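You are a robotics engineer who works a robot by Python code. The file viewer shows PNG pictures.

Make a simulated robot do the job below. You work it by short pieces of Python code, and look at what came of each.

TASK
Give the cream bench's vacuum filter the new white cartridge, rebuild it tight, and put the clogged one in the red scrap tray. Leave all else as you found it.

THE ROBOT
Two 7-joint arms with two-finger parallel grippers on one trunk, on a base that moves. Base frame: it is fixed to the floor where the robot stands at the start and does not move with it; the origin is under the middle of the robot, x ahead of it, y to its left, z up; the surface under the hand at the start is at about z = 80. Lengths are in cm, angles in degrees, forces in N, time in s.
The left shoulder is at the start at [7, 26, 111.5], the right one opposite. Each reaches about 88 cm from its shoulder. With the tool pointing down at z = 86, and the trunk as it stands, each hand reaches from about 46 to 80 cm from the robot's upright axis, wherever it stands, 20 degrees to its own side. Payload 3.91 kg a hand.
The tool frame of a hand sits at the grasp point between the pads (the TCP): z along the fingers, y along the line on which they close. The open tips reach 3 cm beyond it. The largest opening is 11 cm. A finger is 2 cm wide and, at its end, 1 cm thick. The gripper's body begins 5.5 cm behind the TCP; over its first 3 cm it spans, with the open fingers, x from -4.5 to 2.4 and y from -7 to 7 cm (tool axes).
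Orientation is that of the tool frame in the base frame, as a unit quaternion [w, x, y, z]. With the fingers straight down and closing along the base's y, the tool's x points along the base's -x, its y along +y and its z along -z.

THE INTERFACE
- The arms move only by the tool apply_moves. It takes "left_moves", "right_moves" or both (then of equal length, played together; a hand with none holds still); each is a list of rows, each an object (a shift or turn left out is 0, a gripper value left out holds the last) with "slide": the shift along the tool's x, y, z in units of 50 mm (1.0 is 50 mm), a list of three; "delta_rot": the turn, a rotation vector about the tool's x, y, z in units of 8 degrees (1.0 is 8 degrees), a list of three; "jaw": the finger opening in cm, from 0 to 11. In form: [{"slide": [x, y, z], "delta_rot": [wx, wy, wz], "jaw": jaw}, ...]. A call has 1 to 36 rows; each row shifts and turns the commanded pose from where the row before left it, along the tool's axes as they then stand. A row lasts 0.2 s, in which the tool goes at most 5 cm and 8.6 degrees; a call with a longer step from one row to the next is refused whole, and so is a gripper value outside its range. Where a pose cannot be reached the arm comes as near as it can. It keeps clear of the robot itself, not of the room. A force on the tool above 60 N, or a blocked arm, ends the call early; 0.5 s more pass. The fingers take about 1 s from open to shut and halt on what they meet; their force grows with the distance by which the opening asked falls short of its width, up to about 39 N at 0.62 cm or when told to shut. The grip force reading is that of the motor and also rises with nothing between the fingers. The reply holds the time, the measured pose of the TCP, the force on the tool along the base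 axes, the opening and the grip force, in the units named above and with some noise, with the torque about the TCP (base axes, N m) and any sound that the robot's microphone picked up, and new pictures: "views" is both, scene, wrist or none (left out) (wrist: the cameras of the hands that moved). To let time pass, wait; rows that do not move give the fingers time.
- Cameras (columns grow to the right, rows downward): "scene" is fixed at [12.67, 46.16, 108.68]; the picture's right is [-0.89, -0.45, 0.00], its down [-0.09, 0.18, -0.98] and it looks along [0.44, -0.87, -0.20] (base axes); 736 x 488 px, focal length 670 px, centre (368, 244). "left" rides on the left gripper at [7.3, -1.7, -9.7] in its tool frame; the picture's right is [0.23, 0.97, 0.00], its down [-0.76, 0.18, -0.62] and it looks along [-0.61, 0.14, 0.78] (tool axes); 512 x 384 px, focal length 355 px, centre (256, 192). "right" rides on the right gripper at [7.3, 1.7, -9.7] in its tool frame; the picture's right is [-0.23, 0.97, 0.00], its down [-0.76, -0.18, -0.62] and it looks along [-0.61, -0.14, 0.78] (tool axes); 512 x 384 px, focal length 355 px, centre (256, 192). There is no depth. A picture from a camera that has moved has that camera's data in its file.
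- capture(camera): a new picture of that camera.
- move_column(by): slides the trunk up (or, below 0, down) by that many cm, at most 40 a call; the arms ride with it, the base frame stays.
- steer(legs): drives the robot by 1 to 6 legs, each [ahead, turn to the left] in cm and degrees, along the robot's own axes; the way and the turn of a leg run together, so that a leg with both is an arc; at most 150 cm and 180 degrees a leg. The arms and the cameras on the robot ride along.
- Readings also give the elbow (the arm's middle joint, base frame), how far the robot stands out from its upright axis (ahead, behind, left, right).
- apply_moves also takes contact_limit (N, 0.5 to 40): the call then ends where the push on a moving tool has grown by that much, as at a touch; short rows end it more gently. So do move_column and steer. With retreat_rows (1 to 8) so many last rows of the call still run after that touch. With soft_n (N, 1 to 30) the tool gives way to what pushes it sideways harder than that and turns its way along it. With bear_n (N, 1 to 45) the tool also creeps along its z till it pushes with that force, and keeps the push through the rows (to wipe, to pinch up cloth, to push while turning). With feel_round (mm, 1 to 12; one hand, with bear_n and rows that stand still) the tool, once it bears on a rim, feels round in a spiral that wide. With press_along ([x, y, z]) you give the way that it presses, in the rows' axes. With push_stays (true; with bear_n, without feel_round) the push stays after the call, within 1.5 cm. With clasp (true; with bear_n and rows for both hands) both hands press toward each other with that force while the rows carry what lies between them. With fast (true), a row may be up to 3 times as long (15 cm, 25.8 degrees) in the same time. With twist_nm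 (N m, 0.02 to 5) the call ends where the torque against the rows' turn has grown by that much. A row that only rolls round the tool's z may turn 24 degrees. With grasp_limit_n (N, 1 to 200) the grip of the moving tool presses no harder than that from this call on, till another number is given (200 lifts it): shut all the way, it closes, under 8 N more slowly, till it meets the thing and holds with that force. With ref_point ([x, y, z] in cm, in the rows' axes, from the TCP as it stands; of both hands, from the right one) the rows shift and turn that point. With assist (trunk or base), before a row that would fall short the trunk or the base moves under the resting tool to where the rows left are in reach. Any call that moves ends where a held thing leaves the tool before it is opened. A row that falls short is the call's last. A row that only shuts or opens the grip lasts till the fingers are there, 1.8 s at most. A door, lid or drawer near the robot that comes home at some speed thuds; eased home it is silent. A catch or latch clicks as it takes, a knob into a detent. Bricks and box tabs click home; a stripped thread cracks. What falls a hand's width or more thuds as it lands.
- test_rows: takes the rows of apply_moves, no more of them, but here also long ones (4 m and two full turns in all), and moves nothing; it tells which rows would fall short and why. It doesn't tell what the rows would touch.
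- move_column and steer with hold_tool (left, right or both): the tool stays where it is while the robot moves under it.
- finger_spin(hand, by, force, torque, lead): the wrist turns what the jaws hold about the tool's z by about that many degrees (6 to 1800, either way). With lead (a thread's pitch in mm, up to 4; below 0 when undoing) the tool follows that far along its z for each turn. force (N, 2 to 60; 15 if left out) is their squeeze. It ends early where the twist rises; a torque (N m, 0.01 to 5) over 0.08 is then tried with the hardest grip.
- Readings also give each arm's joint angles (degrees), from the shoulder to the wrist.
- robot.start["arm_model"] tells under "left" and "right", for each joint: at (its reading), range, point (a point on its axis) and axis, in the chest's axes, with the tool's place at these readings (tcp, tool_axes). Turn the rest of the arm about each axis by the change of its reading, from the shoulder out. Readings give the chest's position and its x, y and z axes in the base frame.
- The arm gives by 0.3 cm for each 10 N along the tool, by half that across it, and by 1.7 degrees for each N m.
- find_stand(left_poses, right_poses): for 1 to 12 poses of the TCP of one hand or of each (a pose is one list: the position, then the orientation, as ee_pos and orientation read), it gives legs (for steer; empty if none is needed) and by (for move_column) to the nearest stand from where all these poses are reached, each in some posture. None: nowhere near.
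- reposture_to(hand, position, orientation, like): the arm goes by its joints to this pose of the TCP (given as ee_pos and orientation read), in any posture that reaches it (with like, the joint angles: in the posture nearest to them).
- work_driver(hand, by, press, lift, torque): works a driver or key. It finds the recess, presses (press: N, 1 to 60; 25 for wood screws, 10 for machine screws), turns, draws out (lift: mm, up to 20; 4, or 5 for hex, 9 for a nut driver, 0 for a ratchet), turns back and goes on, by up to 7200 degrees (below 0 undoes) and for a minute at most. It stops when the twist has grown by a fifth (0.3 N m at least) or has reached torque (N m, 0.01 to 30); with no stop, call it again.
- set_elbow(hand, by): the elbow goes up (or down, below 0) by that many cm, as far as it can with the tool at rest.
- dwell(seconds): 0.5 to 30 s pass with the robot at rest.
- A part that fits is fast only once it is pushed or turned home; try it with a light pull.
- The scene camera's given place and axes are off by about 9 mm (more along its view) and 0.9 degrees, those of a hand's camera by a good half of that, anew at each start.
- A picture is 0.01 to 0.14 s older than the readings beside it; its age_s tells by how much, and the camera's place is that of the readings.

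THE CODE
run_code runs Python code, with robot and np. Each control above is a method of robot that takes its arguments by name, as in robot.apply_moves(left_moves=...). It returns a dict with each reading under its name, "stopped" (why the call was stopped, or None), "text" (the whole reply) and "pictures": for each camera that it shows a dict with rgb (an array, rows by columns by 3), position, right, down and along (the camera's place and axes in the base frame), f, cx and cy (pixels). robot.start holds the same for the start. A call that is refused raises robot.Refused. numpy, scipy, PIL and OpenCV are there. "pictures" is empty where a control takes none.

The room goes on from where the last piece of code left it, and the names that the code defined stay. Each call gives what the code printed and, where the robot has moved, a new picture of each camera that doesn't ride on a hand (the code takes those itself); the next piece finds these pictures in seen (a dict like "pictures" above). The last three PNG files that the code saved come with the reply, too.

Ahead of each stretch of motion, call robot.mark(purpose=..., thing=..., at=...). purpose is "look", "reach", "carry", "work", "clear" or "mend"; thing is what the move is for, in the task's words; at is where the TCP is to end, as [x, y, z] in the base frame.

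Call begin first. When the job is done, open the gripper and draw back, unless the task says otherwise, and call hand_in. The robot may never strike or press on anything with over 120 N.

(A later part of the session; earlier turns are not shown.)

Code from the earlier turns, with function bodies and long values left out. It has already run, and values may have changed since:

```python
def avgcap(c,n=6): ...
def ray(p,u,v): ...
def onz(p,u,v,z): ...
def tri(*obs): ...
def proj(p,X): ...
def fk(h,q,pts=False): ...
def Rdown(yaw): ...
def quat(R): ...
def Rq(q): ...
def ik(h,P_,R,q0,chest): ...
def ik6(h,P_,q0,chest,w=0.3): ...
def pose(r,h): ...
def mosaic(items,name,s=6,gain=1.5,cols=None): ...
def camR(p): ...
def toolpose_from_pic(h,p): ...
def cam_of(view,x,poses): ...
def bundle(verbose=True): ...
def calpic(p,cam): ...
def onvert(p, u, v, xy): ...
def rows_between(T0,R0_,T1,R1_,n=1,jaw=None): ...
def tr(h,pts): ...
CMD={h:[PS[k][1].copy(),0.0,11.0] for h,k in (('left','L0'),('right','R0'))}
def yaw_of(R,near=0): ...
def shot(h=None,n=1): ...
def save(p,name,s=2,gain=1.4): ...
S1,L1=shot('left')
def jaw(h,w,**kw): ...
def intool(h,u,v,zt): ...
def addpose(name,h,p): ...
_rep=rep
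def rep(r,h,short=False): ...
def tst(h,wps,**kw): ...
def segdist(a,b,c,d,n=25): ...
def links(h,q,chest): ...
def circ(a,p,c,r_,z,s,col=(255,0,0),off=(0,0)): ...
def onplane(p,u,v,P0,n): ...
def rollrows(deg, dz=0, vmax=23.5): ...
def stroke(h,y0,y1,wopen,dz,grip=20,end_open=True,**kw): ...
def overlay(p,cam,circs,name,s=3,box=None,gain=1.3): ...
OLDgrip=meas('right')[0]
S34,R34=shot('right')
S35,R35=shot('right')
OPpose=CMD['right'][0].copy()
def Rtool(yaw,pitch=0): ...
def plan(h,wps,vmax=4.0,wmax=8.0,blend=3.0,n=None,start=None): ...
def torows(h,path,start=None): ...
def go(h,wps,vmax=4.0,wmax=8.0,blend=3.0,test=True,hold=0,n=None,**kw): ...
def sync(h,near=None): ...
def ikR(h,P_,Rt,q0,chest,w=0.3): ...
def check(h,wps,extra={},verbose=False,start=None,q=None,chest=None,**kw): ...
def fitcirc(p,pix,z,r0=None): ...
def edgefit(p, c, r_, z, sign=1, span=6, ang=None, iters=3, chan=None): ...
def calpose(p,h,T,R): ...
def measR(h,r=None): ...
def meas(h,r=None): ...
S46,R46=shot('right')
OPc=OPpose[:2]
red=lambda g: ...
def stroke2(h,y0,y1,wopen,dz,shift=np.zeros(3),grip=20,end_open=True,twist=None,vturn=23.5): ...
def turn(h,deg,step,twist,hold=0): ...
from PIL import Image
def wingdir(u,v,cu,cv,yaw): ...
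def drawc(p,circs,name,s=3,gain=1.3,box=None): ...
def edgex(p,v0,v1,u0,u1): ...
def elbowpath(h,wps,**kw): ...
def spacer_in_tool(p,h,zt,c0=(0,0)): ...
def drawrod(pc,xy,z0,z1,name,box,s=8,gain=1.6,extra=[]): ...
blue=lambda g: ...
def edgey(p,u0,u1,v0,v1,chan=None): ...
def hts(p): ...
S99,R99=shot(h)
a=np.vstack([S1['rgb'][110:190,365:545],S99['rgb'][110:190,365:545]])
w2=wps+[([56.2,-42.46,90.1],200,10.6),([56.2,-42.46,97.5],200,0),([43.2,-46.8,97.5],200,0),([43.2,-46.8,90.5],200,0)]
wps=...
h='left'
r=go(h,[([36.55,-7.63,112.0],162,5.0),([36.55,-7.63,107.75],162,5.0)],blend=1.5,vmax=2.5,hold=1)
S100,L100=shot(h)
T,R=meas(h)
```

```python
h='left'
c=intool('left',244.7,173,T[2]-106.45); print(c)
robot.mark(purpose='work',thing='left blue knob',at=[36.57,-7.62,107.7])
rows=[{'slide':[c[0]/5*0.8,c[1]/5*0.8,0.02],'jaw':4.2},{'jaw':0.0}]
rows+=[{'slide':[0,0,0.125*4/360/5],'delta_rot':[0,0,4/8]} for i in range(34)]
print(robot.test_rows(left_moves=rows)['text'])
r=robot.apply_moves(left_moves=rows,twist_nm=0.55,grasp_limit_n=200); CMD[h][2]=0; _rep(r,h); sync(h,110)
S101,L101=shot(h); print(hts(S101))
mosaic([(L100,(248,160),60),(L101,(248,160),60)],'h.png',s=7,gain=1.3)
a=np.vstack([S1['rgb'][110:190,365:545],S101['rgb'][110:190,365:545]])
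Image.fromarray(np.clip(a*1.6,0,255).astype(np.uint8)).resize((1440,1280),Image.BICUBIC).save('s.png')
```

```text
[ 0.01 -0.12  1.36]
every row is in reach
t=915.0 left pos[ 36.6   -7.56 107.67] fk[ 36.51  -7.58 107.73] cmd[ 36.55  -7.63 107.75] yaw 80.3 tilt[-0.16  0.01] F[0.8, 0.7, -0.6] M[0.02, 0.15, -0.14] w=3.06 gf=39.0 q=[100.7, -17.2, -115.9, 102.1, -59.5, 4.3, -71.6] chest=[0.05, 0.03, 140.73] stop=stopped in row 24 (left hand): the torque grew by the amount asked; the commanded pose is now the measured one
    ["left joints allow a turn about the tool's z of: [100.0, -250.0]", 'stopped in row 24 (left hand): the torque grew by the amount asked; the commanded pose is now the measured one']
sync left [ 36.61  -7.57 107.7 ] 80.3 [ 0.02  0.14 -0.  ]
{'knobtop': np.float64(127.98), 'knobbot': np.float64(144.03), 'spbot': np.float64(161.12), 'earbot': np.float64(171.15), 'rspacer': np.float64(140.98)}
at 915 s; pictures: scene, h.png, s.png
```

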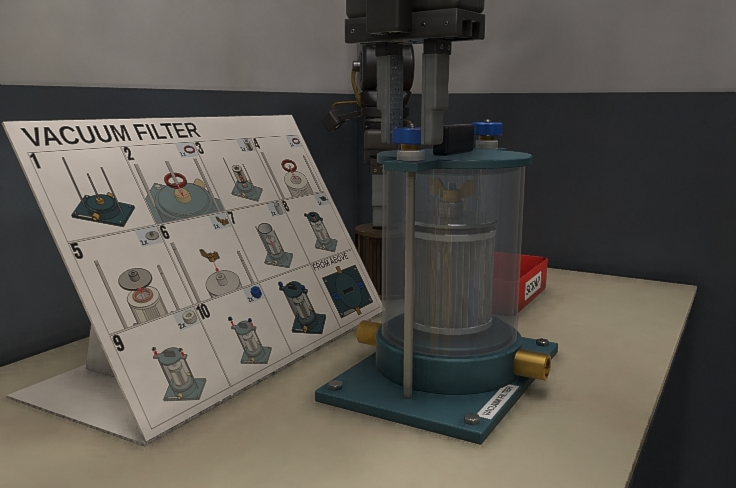

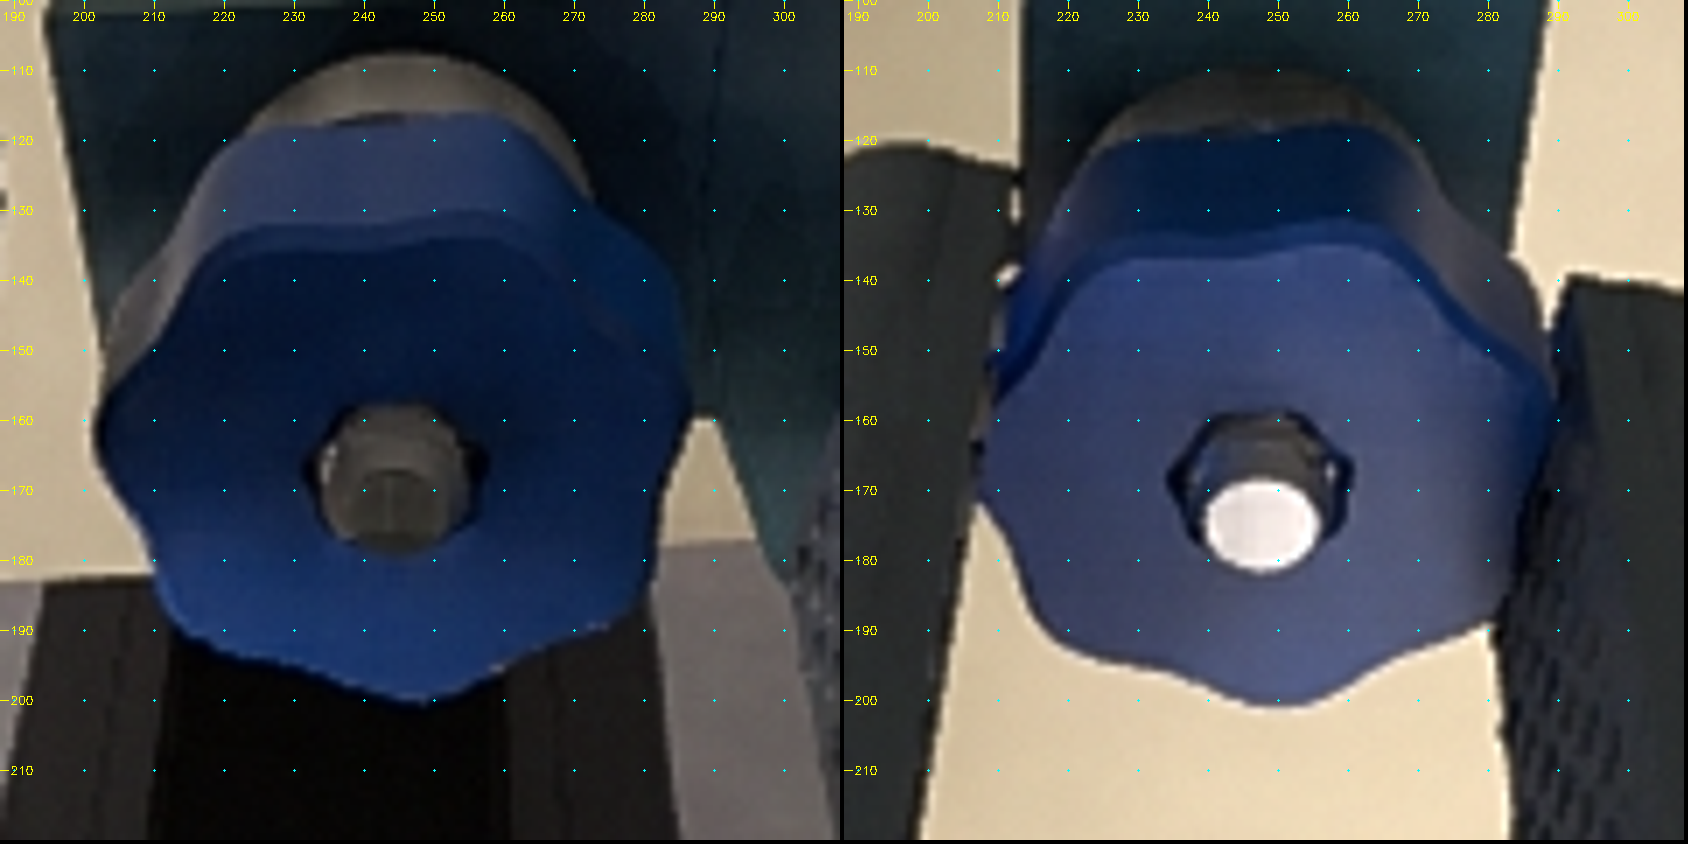

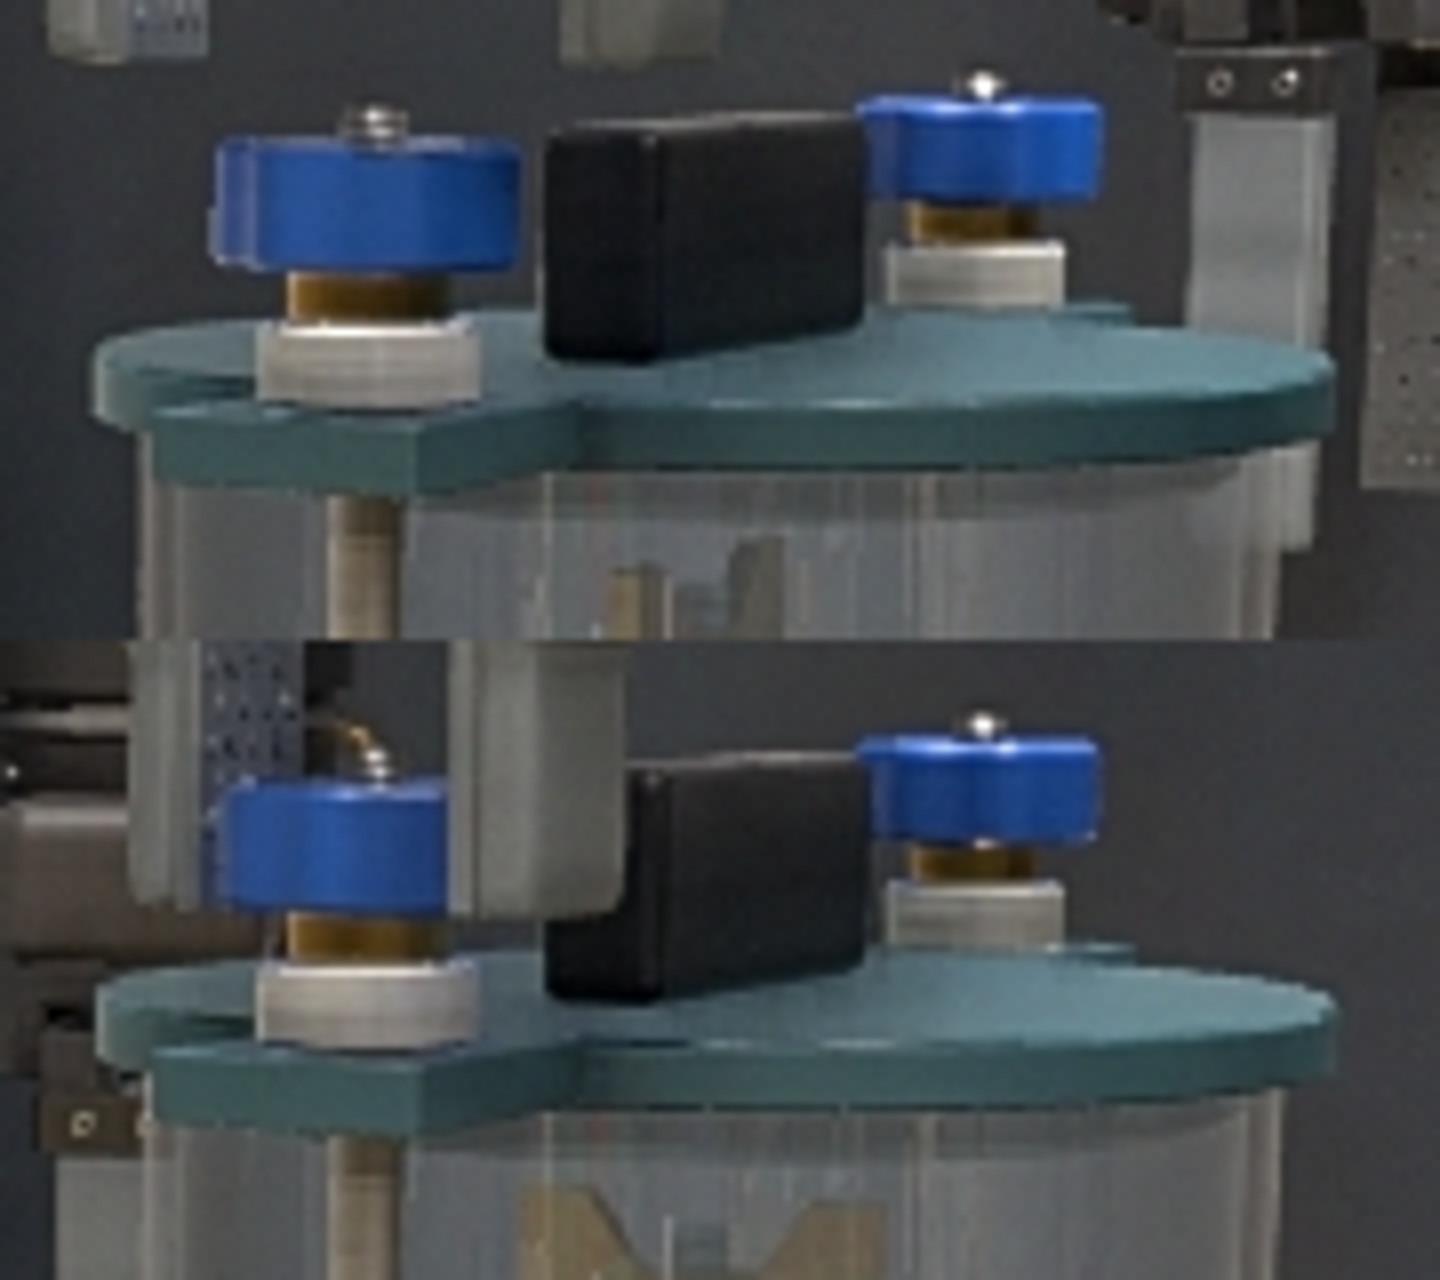

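```python
h='left'
robot.mark(purpose='clear',thing='left blue knob',at=[39.0,20.0,118.0])
jaw(h,5.0)
wl=[([36.6,-7.57,113.0],80.3,5.0),([39.0,20.0,118.0],80.3,5.0)]
check(h,wl,blend=2)
r=go(h,wl,blend=2)
h='right'
S102,R102=shot(h); T,R=meas(h); print(T)
R102c=calpose(R102,h,T,R)
fo=edgefit(R102c,(56.2,-42.46),2.2,90.0,sign=1,span=5); print(fo)
fo2=edgefit(R102c,(56.2,-42.46),4.5,90.0,sign=-1,span=5,ang=np.r_[np.arange(110,290,5)]); print(fo2)
drawc(R102c,[((56.2,-42.46,90.0,4.5),(255,0,0)),((56.2,-42.46,90.0,2.1),(255,0,0))],'h.png',s=3)
```

```text
t=915.5 left pos[ 36.63  -7.6  107.65] fk[ 36.49  -7.61 107.68] cmd[ 36.61  -7.57 107.7 ] yaw 80.8 tilt[-0.24  0.1 ] F[0.5, -0.2, 0.4] M[-0.02, -0.01, 0.01] w=5.06 gf=0.1 q=[100.6, -17.2, -115.9, 102.0, -59.5, 4.4, -71.3] chest=[0.06, -0.0, 140.73] stop=None
    ['left_mean force: [-0.33, 0.14, 0.1]', 'right_mean force: [-0.01, -0.1, -0.1]', "left joints allow a turn about the tool's z of: [100.0, -250.0]"]
    elbow [41.89, 12.03, 145.9] out [66.1, 28.4, 33.1, 55.5]
elbow y min 0 joint margin 7 err 0.01 end q [ 116.   28. -118.  135.  -63.    6.  -87.] {}
t=918.1 left pos[ 38.69  19.97 118.09] fk[ 38.75  19.9  118.1 ] cmd[ 39.  20. 118.] yaw 80.8 tilt[-0.25 -0.06] F[-0.5, -0.5, -0.2] M[0.01, 0.01, 0.04] w=5.06 gf=0.0 q=[117.1, 27.8, -118.2, 135.6, -62.9, 6.7, -85.8] chest=[-0.03, -0.02, 140.39] stop=None
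    ["left joints allow a turn about the tool's z of: [80.0, -250.0]"]
    elbow [38.72, 41.28, 154.98] out [66.1, 28.4, 48.8, 55.6]
[ 56.19 -42.36  94.3 ]
(array([ 56.45, -42.57,   1.87]), 69, np.float64(0.02440770587861496))
(array([ 56.29, -42.57,   4.43]), 23, np.float64(0.007059945942920365))
at 918 s; pictures: scene, h.png
```

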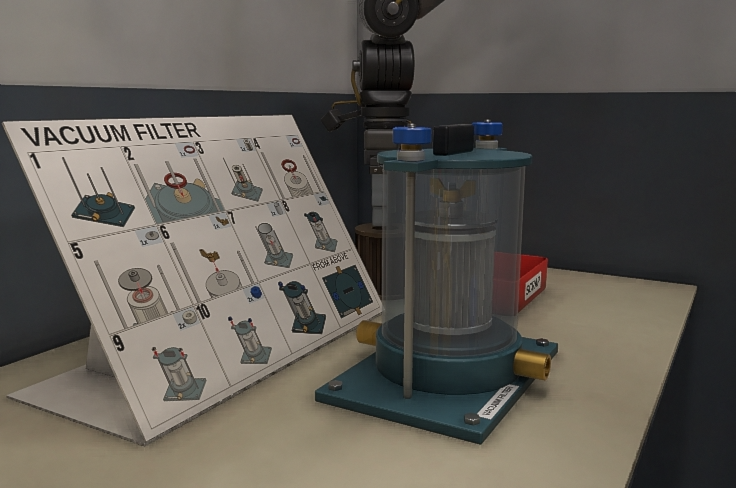

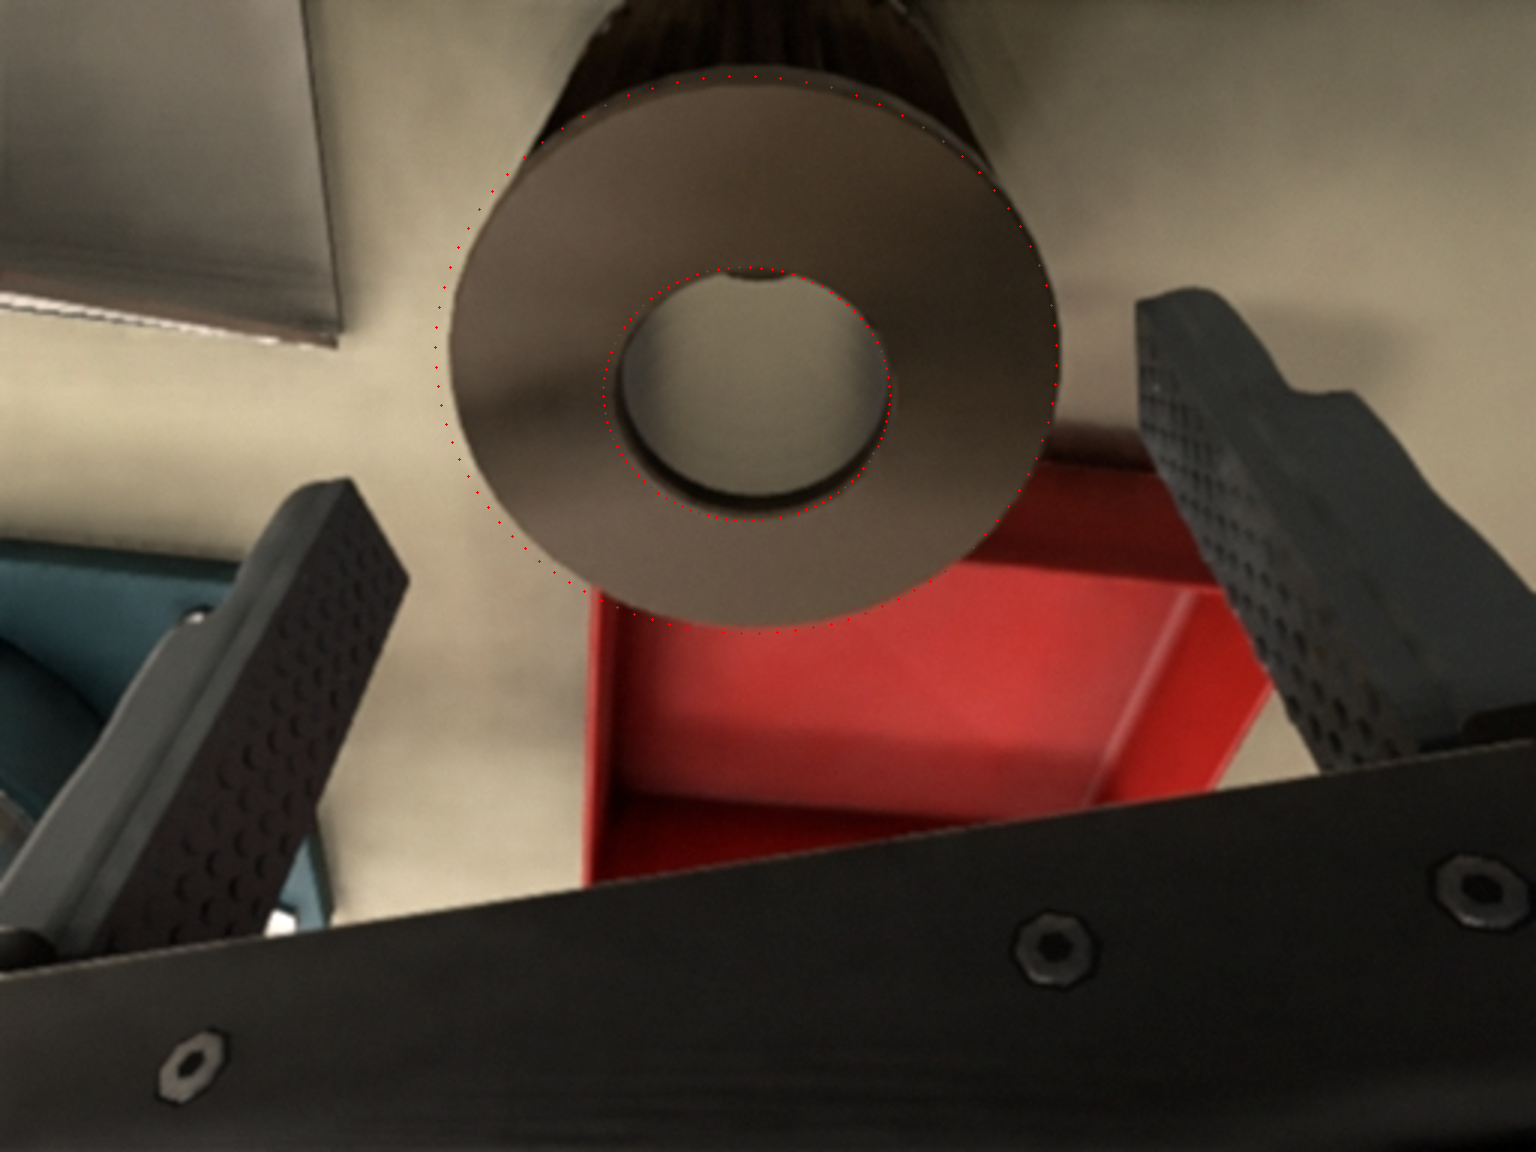

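```python
h='right'
print(onz(R102c,622/3,795/3,80.3), onz(R102c,1088/3,808/3,80.3), onz(R102c,1190/3,597/3,80.3), onz(R102c,1100/3,572/3,85), onz(R102c,595/3,700/3,85), onz(R102c,1240/3,735/3,85))
CMD[h][0]=T.copy()
robot.mark(purpose='reach',thing='clogged cartridge',at=[56.27,-42.55,90.1])
r=go(h,[([56.27,-42.55,90.1],200,10.6)],vmax=2)
r=jaw(h,0.0,grasp_limit_n=18)
robot.mark(purpose='carry',thing='clogged cartridge',at=[42.8,-47.4,90.4])
wps=[([56.27,-42.55,98.0],200,0),([42.8,-47.4,98.0],200,0),([42.8,-47.4,96.0],200,0)]
check(h,wps,blend=[1.5,1.5],vmax=3)
r=go(h,wps,blend=[1.5,1.5],vmax=3)
S103,R103=shot(h); T,R=meas(h); print(T)
R103c=calpose(R103,h,T,R)
drawc(R103c,[((T[0],T[1],85.0,4.5),(0,255,0)),((T[0],T[1],80.3,4.5),(0,0,255))],'h.png',s=3)
```

```text
[ 35.52 -40.    80.3 ] [ 36.42 -55.84  80.3 ] [ 45.84 -56.05  80.3 ] [ 49.96 -50.96  85.  ] [ 44.74 -39.65  85.  ] [ 45.13 -56.11  85.  ]
t=919.5 right pos[ 56.22 -42.54  90.24] fk[ 56.15 -42.54  90.14] cmd[ 56.27 -42.55  90.1 ] yaw 199.8 tilt[ 0.02 -0.11] F[-0.3, 0.5, 0.5] M[-0.01, 0.0, -0.05] w=10.55 gf=0.1 q=[77.4, 35.8, -124.4, 61.5, -47.9, 9.0, -77.3] chest=[-0.03, -0.04, 140.39] stop=None
    ["right joints allow a turn about the tool's z of: [360.0, -100.0]"]
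    elbow [38.0, -46.11, 131.63] out [66.2, 28.4, 48.7, 54.0]
t=921.0 right pos[ 56.35 -42.47  90.14] fk[ 56.17 -42.42  90.14] cmd[ 56.27 -42.55  90.1 ] yaw 199.8 tilt[0. 0.] F[0.1, 0.1, 1.0] M[0.01, 0.02, -0.01] w=8.65 gf=16.1 q=[77.4, 35.7, -124.4, 61.5, -47.9, 9.0, -77.3] chest=[-0.04, -0.02, 140.39] stop=None
    ['left_mean force: [-0.08, -0.03, 0.06]', 'right_mean force: [-0.16, -0.15, 0.1]', "right joints allow a turn about the tool's z of: [360.0, -100.0]"]
    elbow [37.91, -45.94, 131.8] out [66.2, 28.4, 48.7, 53.9]
elbow y min -58.6 joint margin 21 err 0.0 end q [  73.   63. -104.   97.  -62.  -11.  -79.] {}
t=923.6 right pos[ 42.93 -47.4   96.07] fk[ 42.66 -47.24  96.07] cmd[ 42.8 -47.4  96. ] yaw 199.8 tilt[0. 0.] F[-0.3, -0.1, -1.5] M[0.0, -0.01, 0.01] w=8.65 gf=15.2 q=[82.8, 61.0, -120.7, 97.4, -53.7, -7.9, -75.0] chest=[0.03, 0.01, 140.99] stop=None
    ["right joints allow a turn about the tool's z of: [250.0, -100.0]"]
    elbow [27.47, -57.83, 136.83] out [52.7, 28.4, 48.6, 65.6]
[ 42.84 -47.34  96.  ]
at 924 s; pictures: scene, h.png
```

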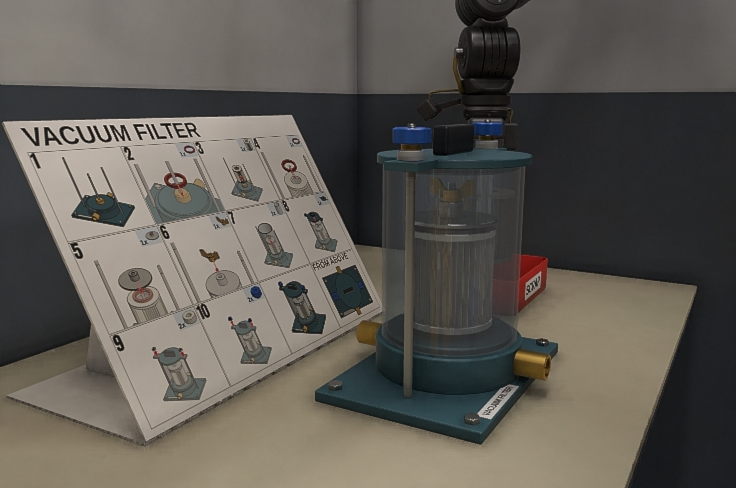

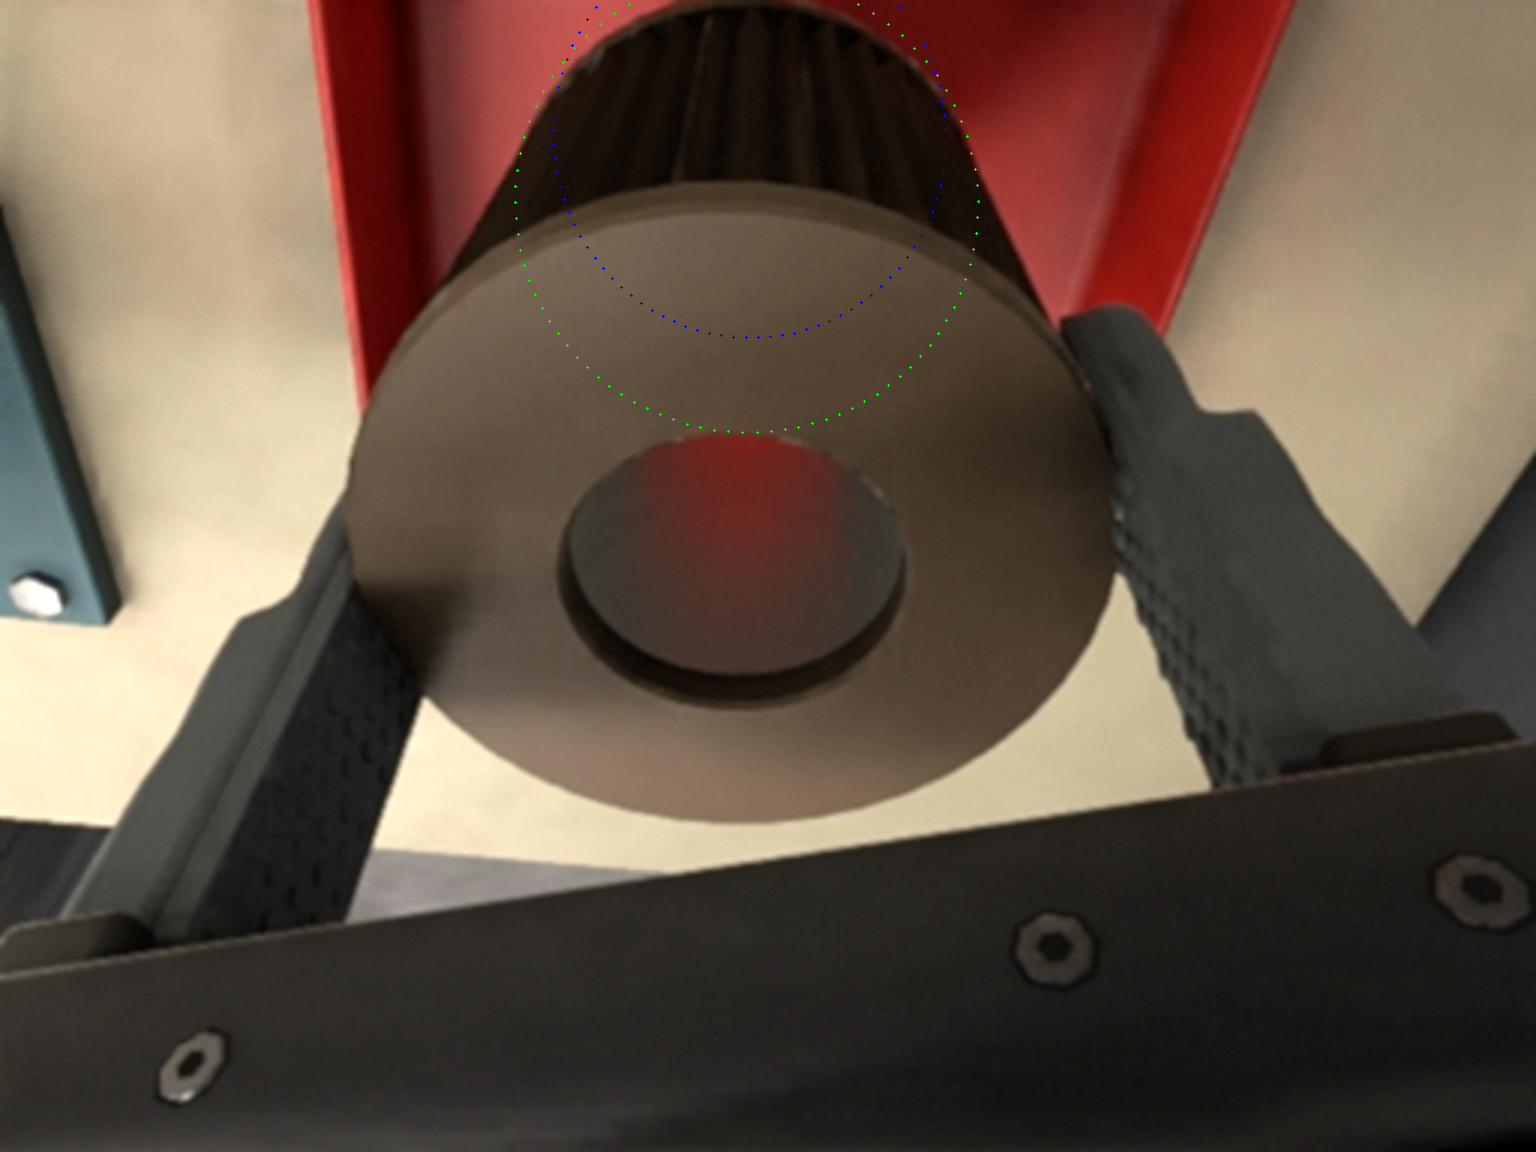

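```python
h='right'
r=go(h,[([42.8,-47.5,91.2],200,0)],vmax=2)
r=go(h,[([42.8,-47.5,89.9],200,0)],vmax=0.25,contact_limit=3)
S104,R104=shot(h); T,R=meas(h); print(T)
Image.fromarray(R104['rgb']).resize((1024,768),Image.BICUBIC).save('h.png')
```

```text
t=924.9 right pos[ 42.9  -47.44  91.13] fk[ 42.77 -47.37  91.35] cmd[ 42.8 -47.5  91.2] yaw 199.8 tilt[0. 0.] F[0.1, 0.3, -1.7] M[-0.02, 0.01, 0.0] w=8.65 gf=15.8 q=[76.0, 57.8, -120.8, 90.8, -47.3, -8.0, -77.8] chest=[0.02, 0.01, 140.99] stop=None
    ["right joints allow a turn about the tool's z of: [260.0, -100.0]"]
    elbow [28.33, -56.54, 133.72] out [52.7, 28.4, 48.6, 64.4]
t=926.5 right pos[ 42.87 -47.46  90.61] fk[ 42.69 -47.41  90.7 ] cmd[ 42.8 -47.5  89.9] yaw 199.8 tilt[0. 0.] F[-0.4, -0.2, -1.2] M[-0.02, 0.0, -0.02] w=8.65 gf=15.5 q=[75.1, 57.4, -120.8, 90.0, -46.6, -8.0, -78.1] chest=[0.06, -0.02, 140.99] stop=stopped in row 6 (right hand): the force on the tool changed by as much as was asked; the commanded pose now lies on the row's line, as far along as the tool got
    ["right joints allow a turn about the tool's z of: [260.0, -100.0]", "stopped in row 6 (right hand): the force on the tool changed by as much as was asked; the commanded pose now lies on the row's line, as far along as the tool got"]
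    elbow [28.45, -56.35, 133.57] out [52.7, 28.4, 48.6, 64.3]
sync right [ 42.81 -47.51  90.64] 199.8 [-0.03  0.02  0.  ]
[ 42.81 -47.51  90.64]
at 927 s; pictures: scene, h.png
```

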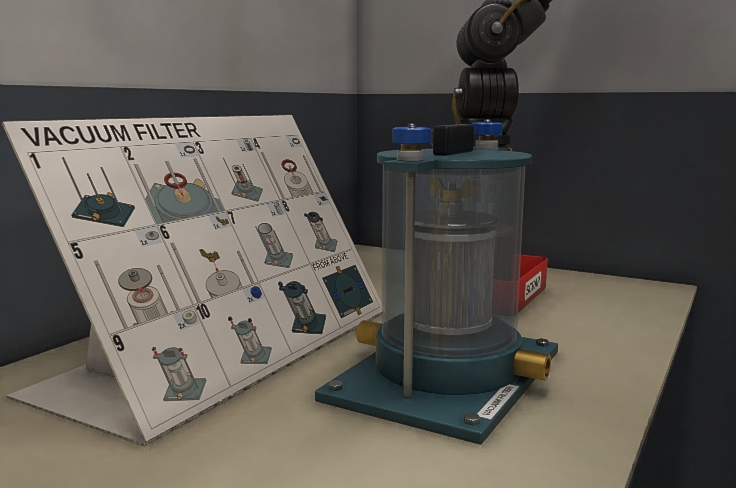

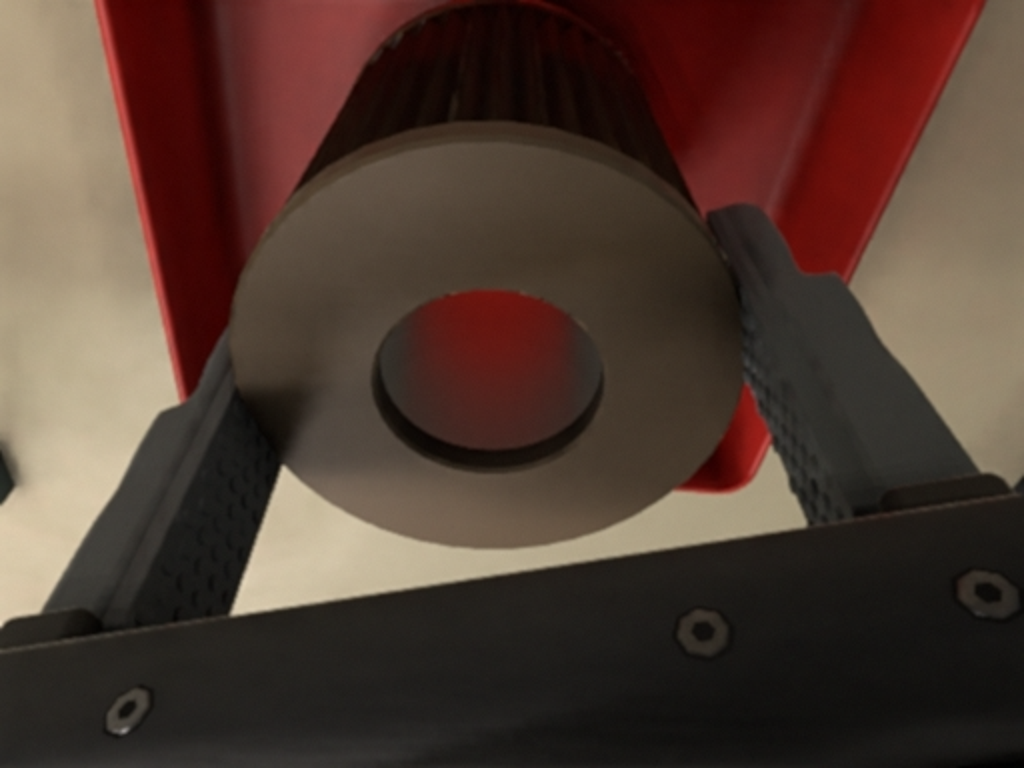

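```python
h='right'
robot.mark(purpose='clear',thing='clogged cartridge',at=[43.0,-44.0,112.0])
jaw(h,10.8)
wps=[([42.8,-47.5,97.0],199.8,10.8),([43.0,-44.0,112.0],199.8,10.8)]
check(h,wps,blend=2)
r=go(h,wps,blend=2,vmax=3.5)
S105,R105=shot(h); L105=robot.capture(camera='left')['pictures']['left']
Image.fromarray(np.hstack([R105['rgb'],L105['rgb']])).resize((1920,720),Image.BICUBIC).save('h.png')
s0=robot.start['pictures']['scene']
a=np.hstack([s0['rgb'][100:450,300:620],S105['rgb'][100:450,300:620]])
Image.fromarray(np.clip(a*1.5,0,255).astype(np.uint8)).resize((1920,1050),Image.BICUBIC).save('s.png')
print(hts(S105),hts(S1))
```

```text
t=927.4 right pos[ 42.79 -47.44  90.57] fk[ 42.8  -47.37  90.75] cmd[ 42.81 -47.51  90.64] yaw 199.8 tilt[0. 0.] F[-0.1, -0.2, -0.2] M[0.01, -0.03, 0.01] w=10.77 gf=0.0 q=[75.1, 57.3, -120.7, 89.8, -46.6, -7.9, -78.1] chest=[-0.0, 0.02, 140.99] stop=None
    ['left_mean force: [-0.05, -0.13, 0.07]', 'right_mean force: [0.3, 0.01, -0.59]', "right joints allow a turn about the tool's z of: [260.0, -100.0]"]
    elbow [28.64, -56.28, 133.49] out [52.8, 28.4, 48.6, 64.2]
elbow y min -58.9 joint margin 12 err 0.0 end q [ 110.   63. -124.  115.  -72.    1.  -60.] {}
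t=929.6 right pos[ 42.83 -43.82 112.01] fk[ 42.89 -43.97 112.01] cmd[ 43. -44. 112.] yaw 199.8 tilt[0. 0.] F[-0.5, 0.1, -0.4] M[-0.02, 0.01, 0.02] w=10.77 gf=0.0 q=[105.5, 63.9, -117.4, 114.8, -75.0, 0.5, -60.5] chest=[0.03, -0.1, 140.99] stop=None
    ["right joints allow a turn about the tool's z of: [230.0, -110.0]"]
    elbow [25.55, -58.69, 144.62] out [52.9, 28.4, 48.6, 66.6]
{'knobtop': np.float64(127.02), 'knobbot': np.float64(144.02), 'spbot': np.float64(161.19), 'earbot': np.float64(171.13), 'rspacer': np.float64(140.83)} {'knobtop': np.float64(128.03), 'knobbot': np.float64(143.96), 'spbot': np.float64(161.02), 'earbot': np.float64(170.9), 'rspacer': np.float64(141.06)}
at 930 s; pictures: scene, h.png, s.png
```

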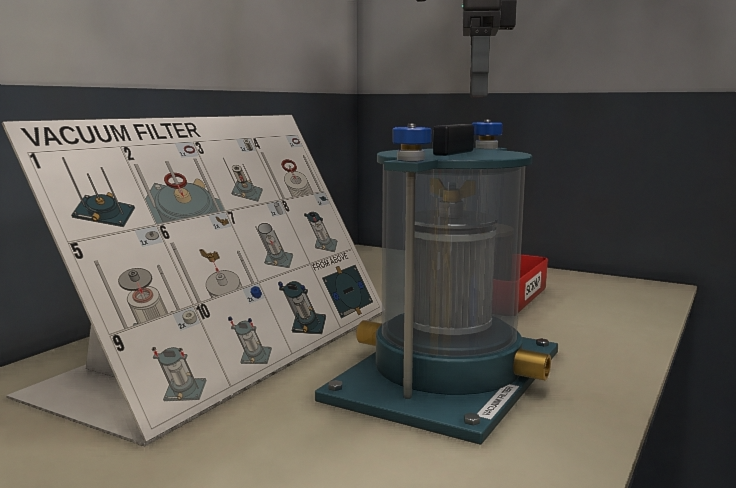

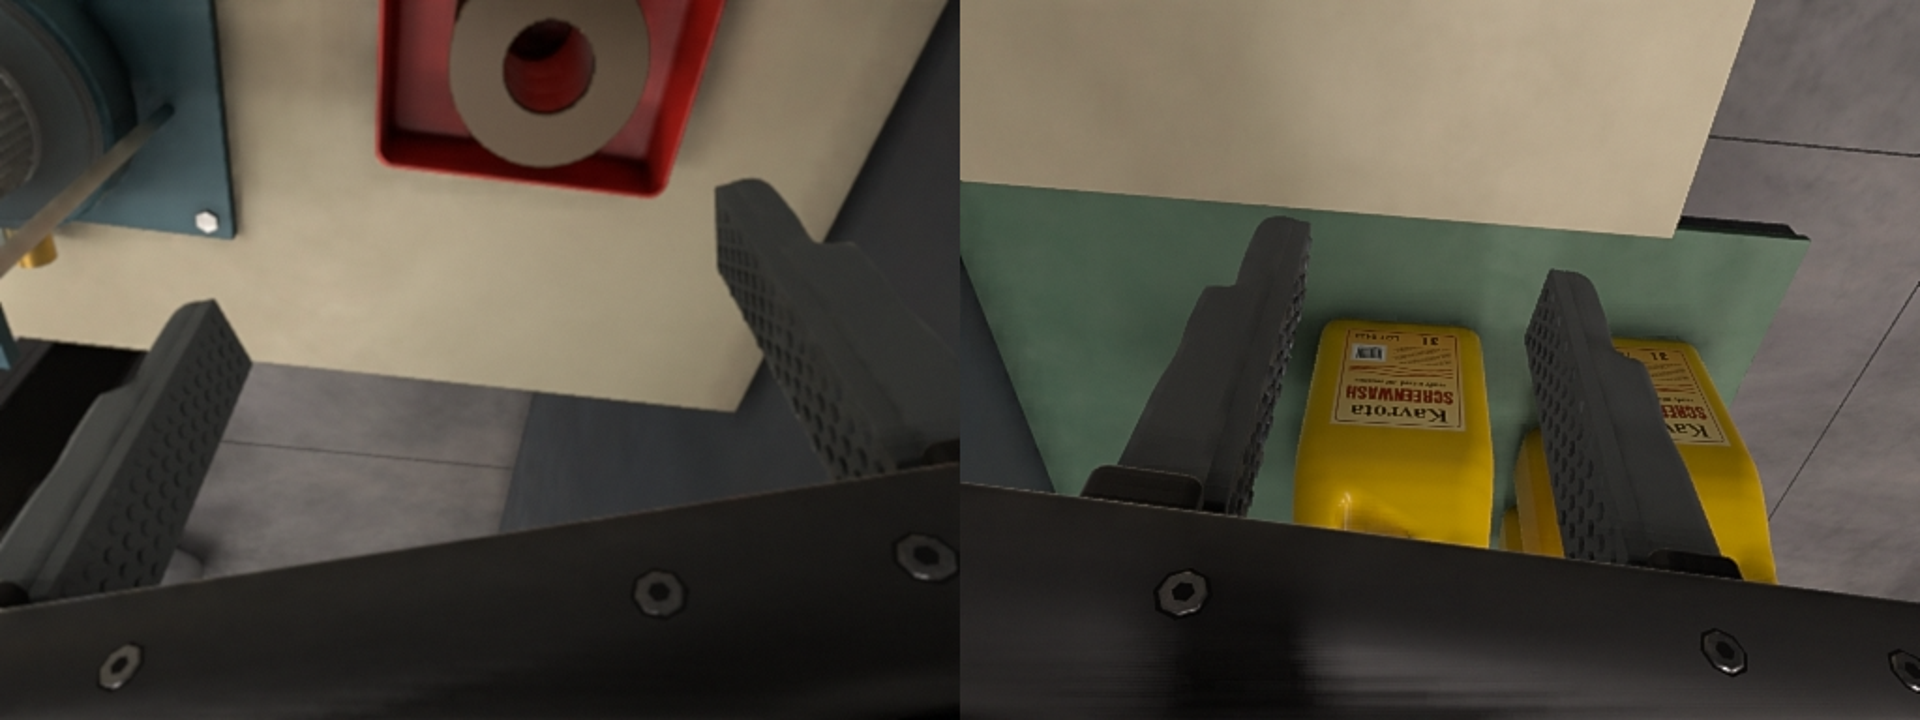

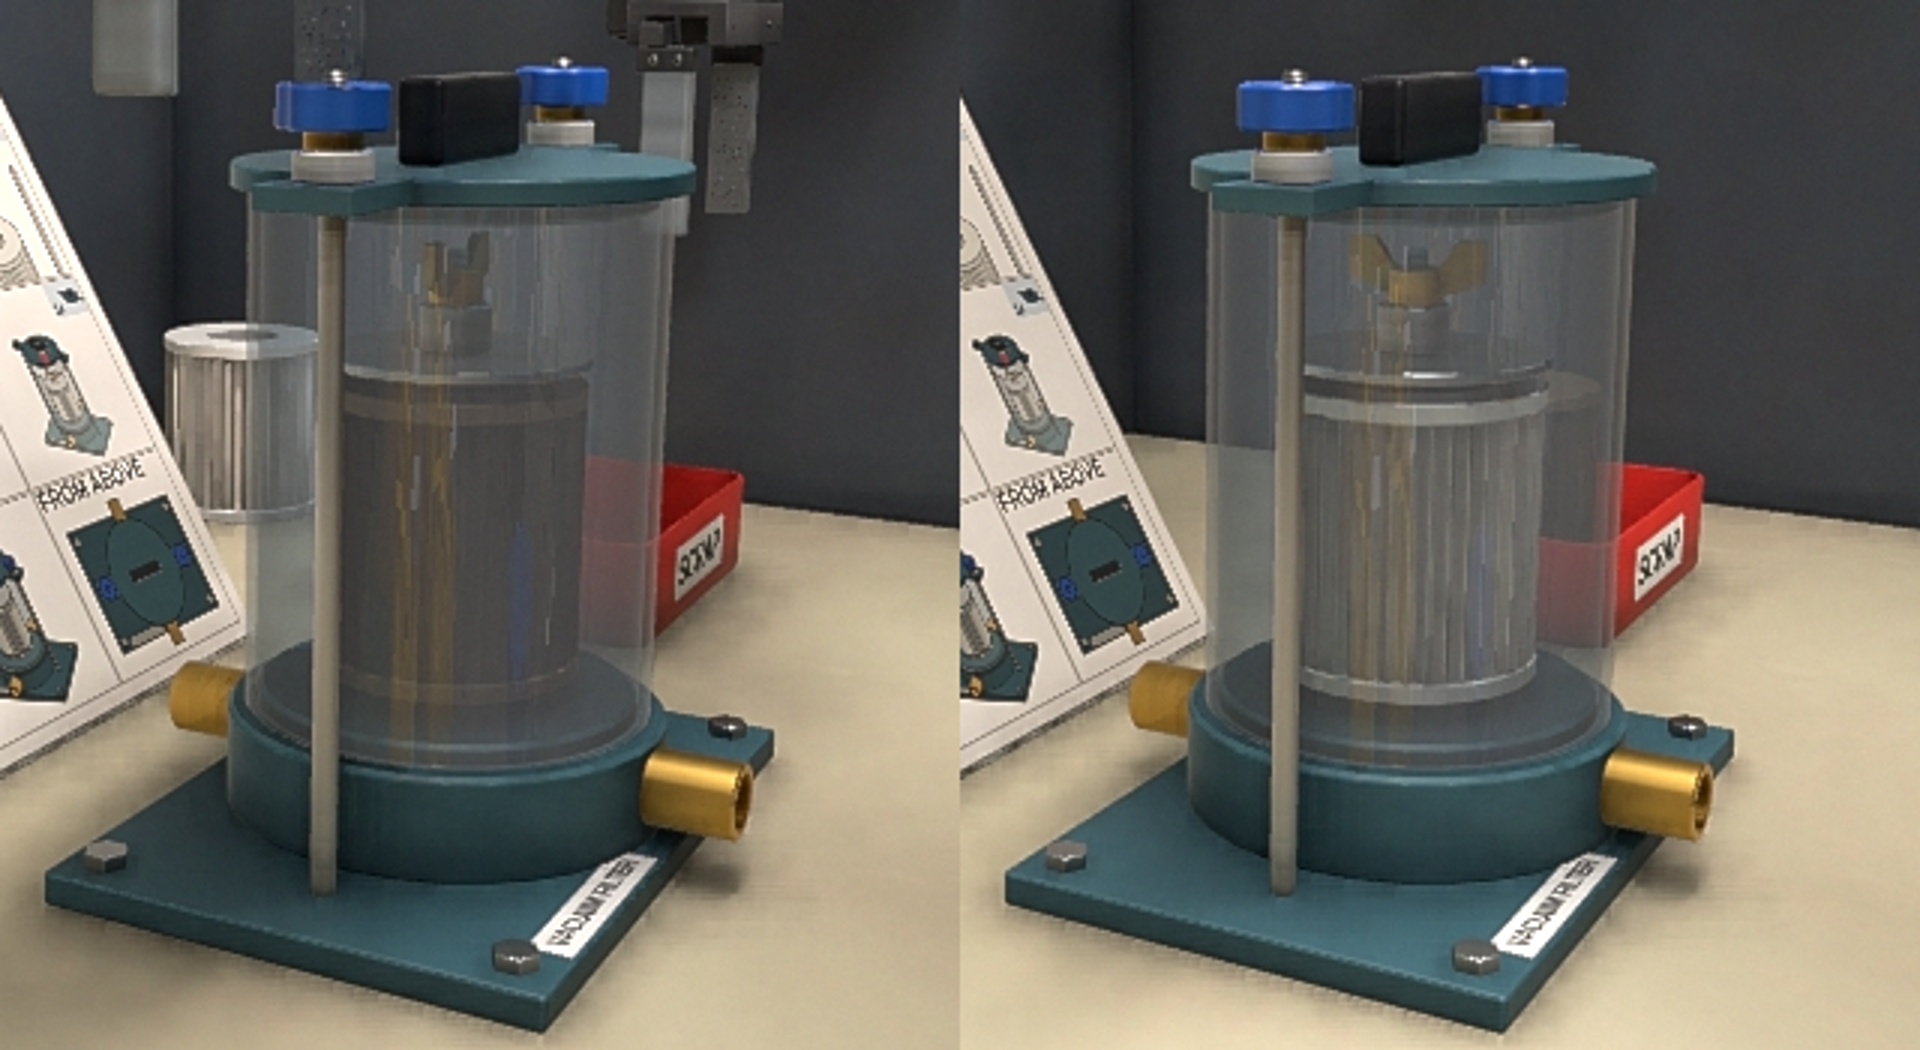

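Request:
hand_in()

```text
Handed in.
```

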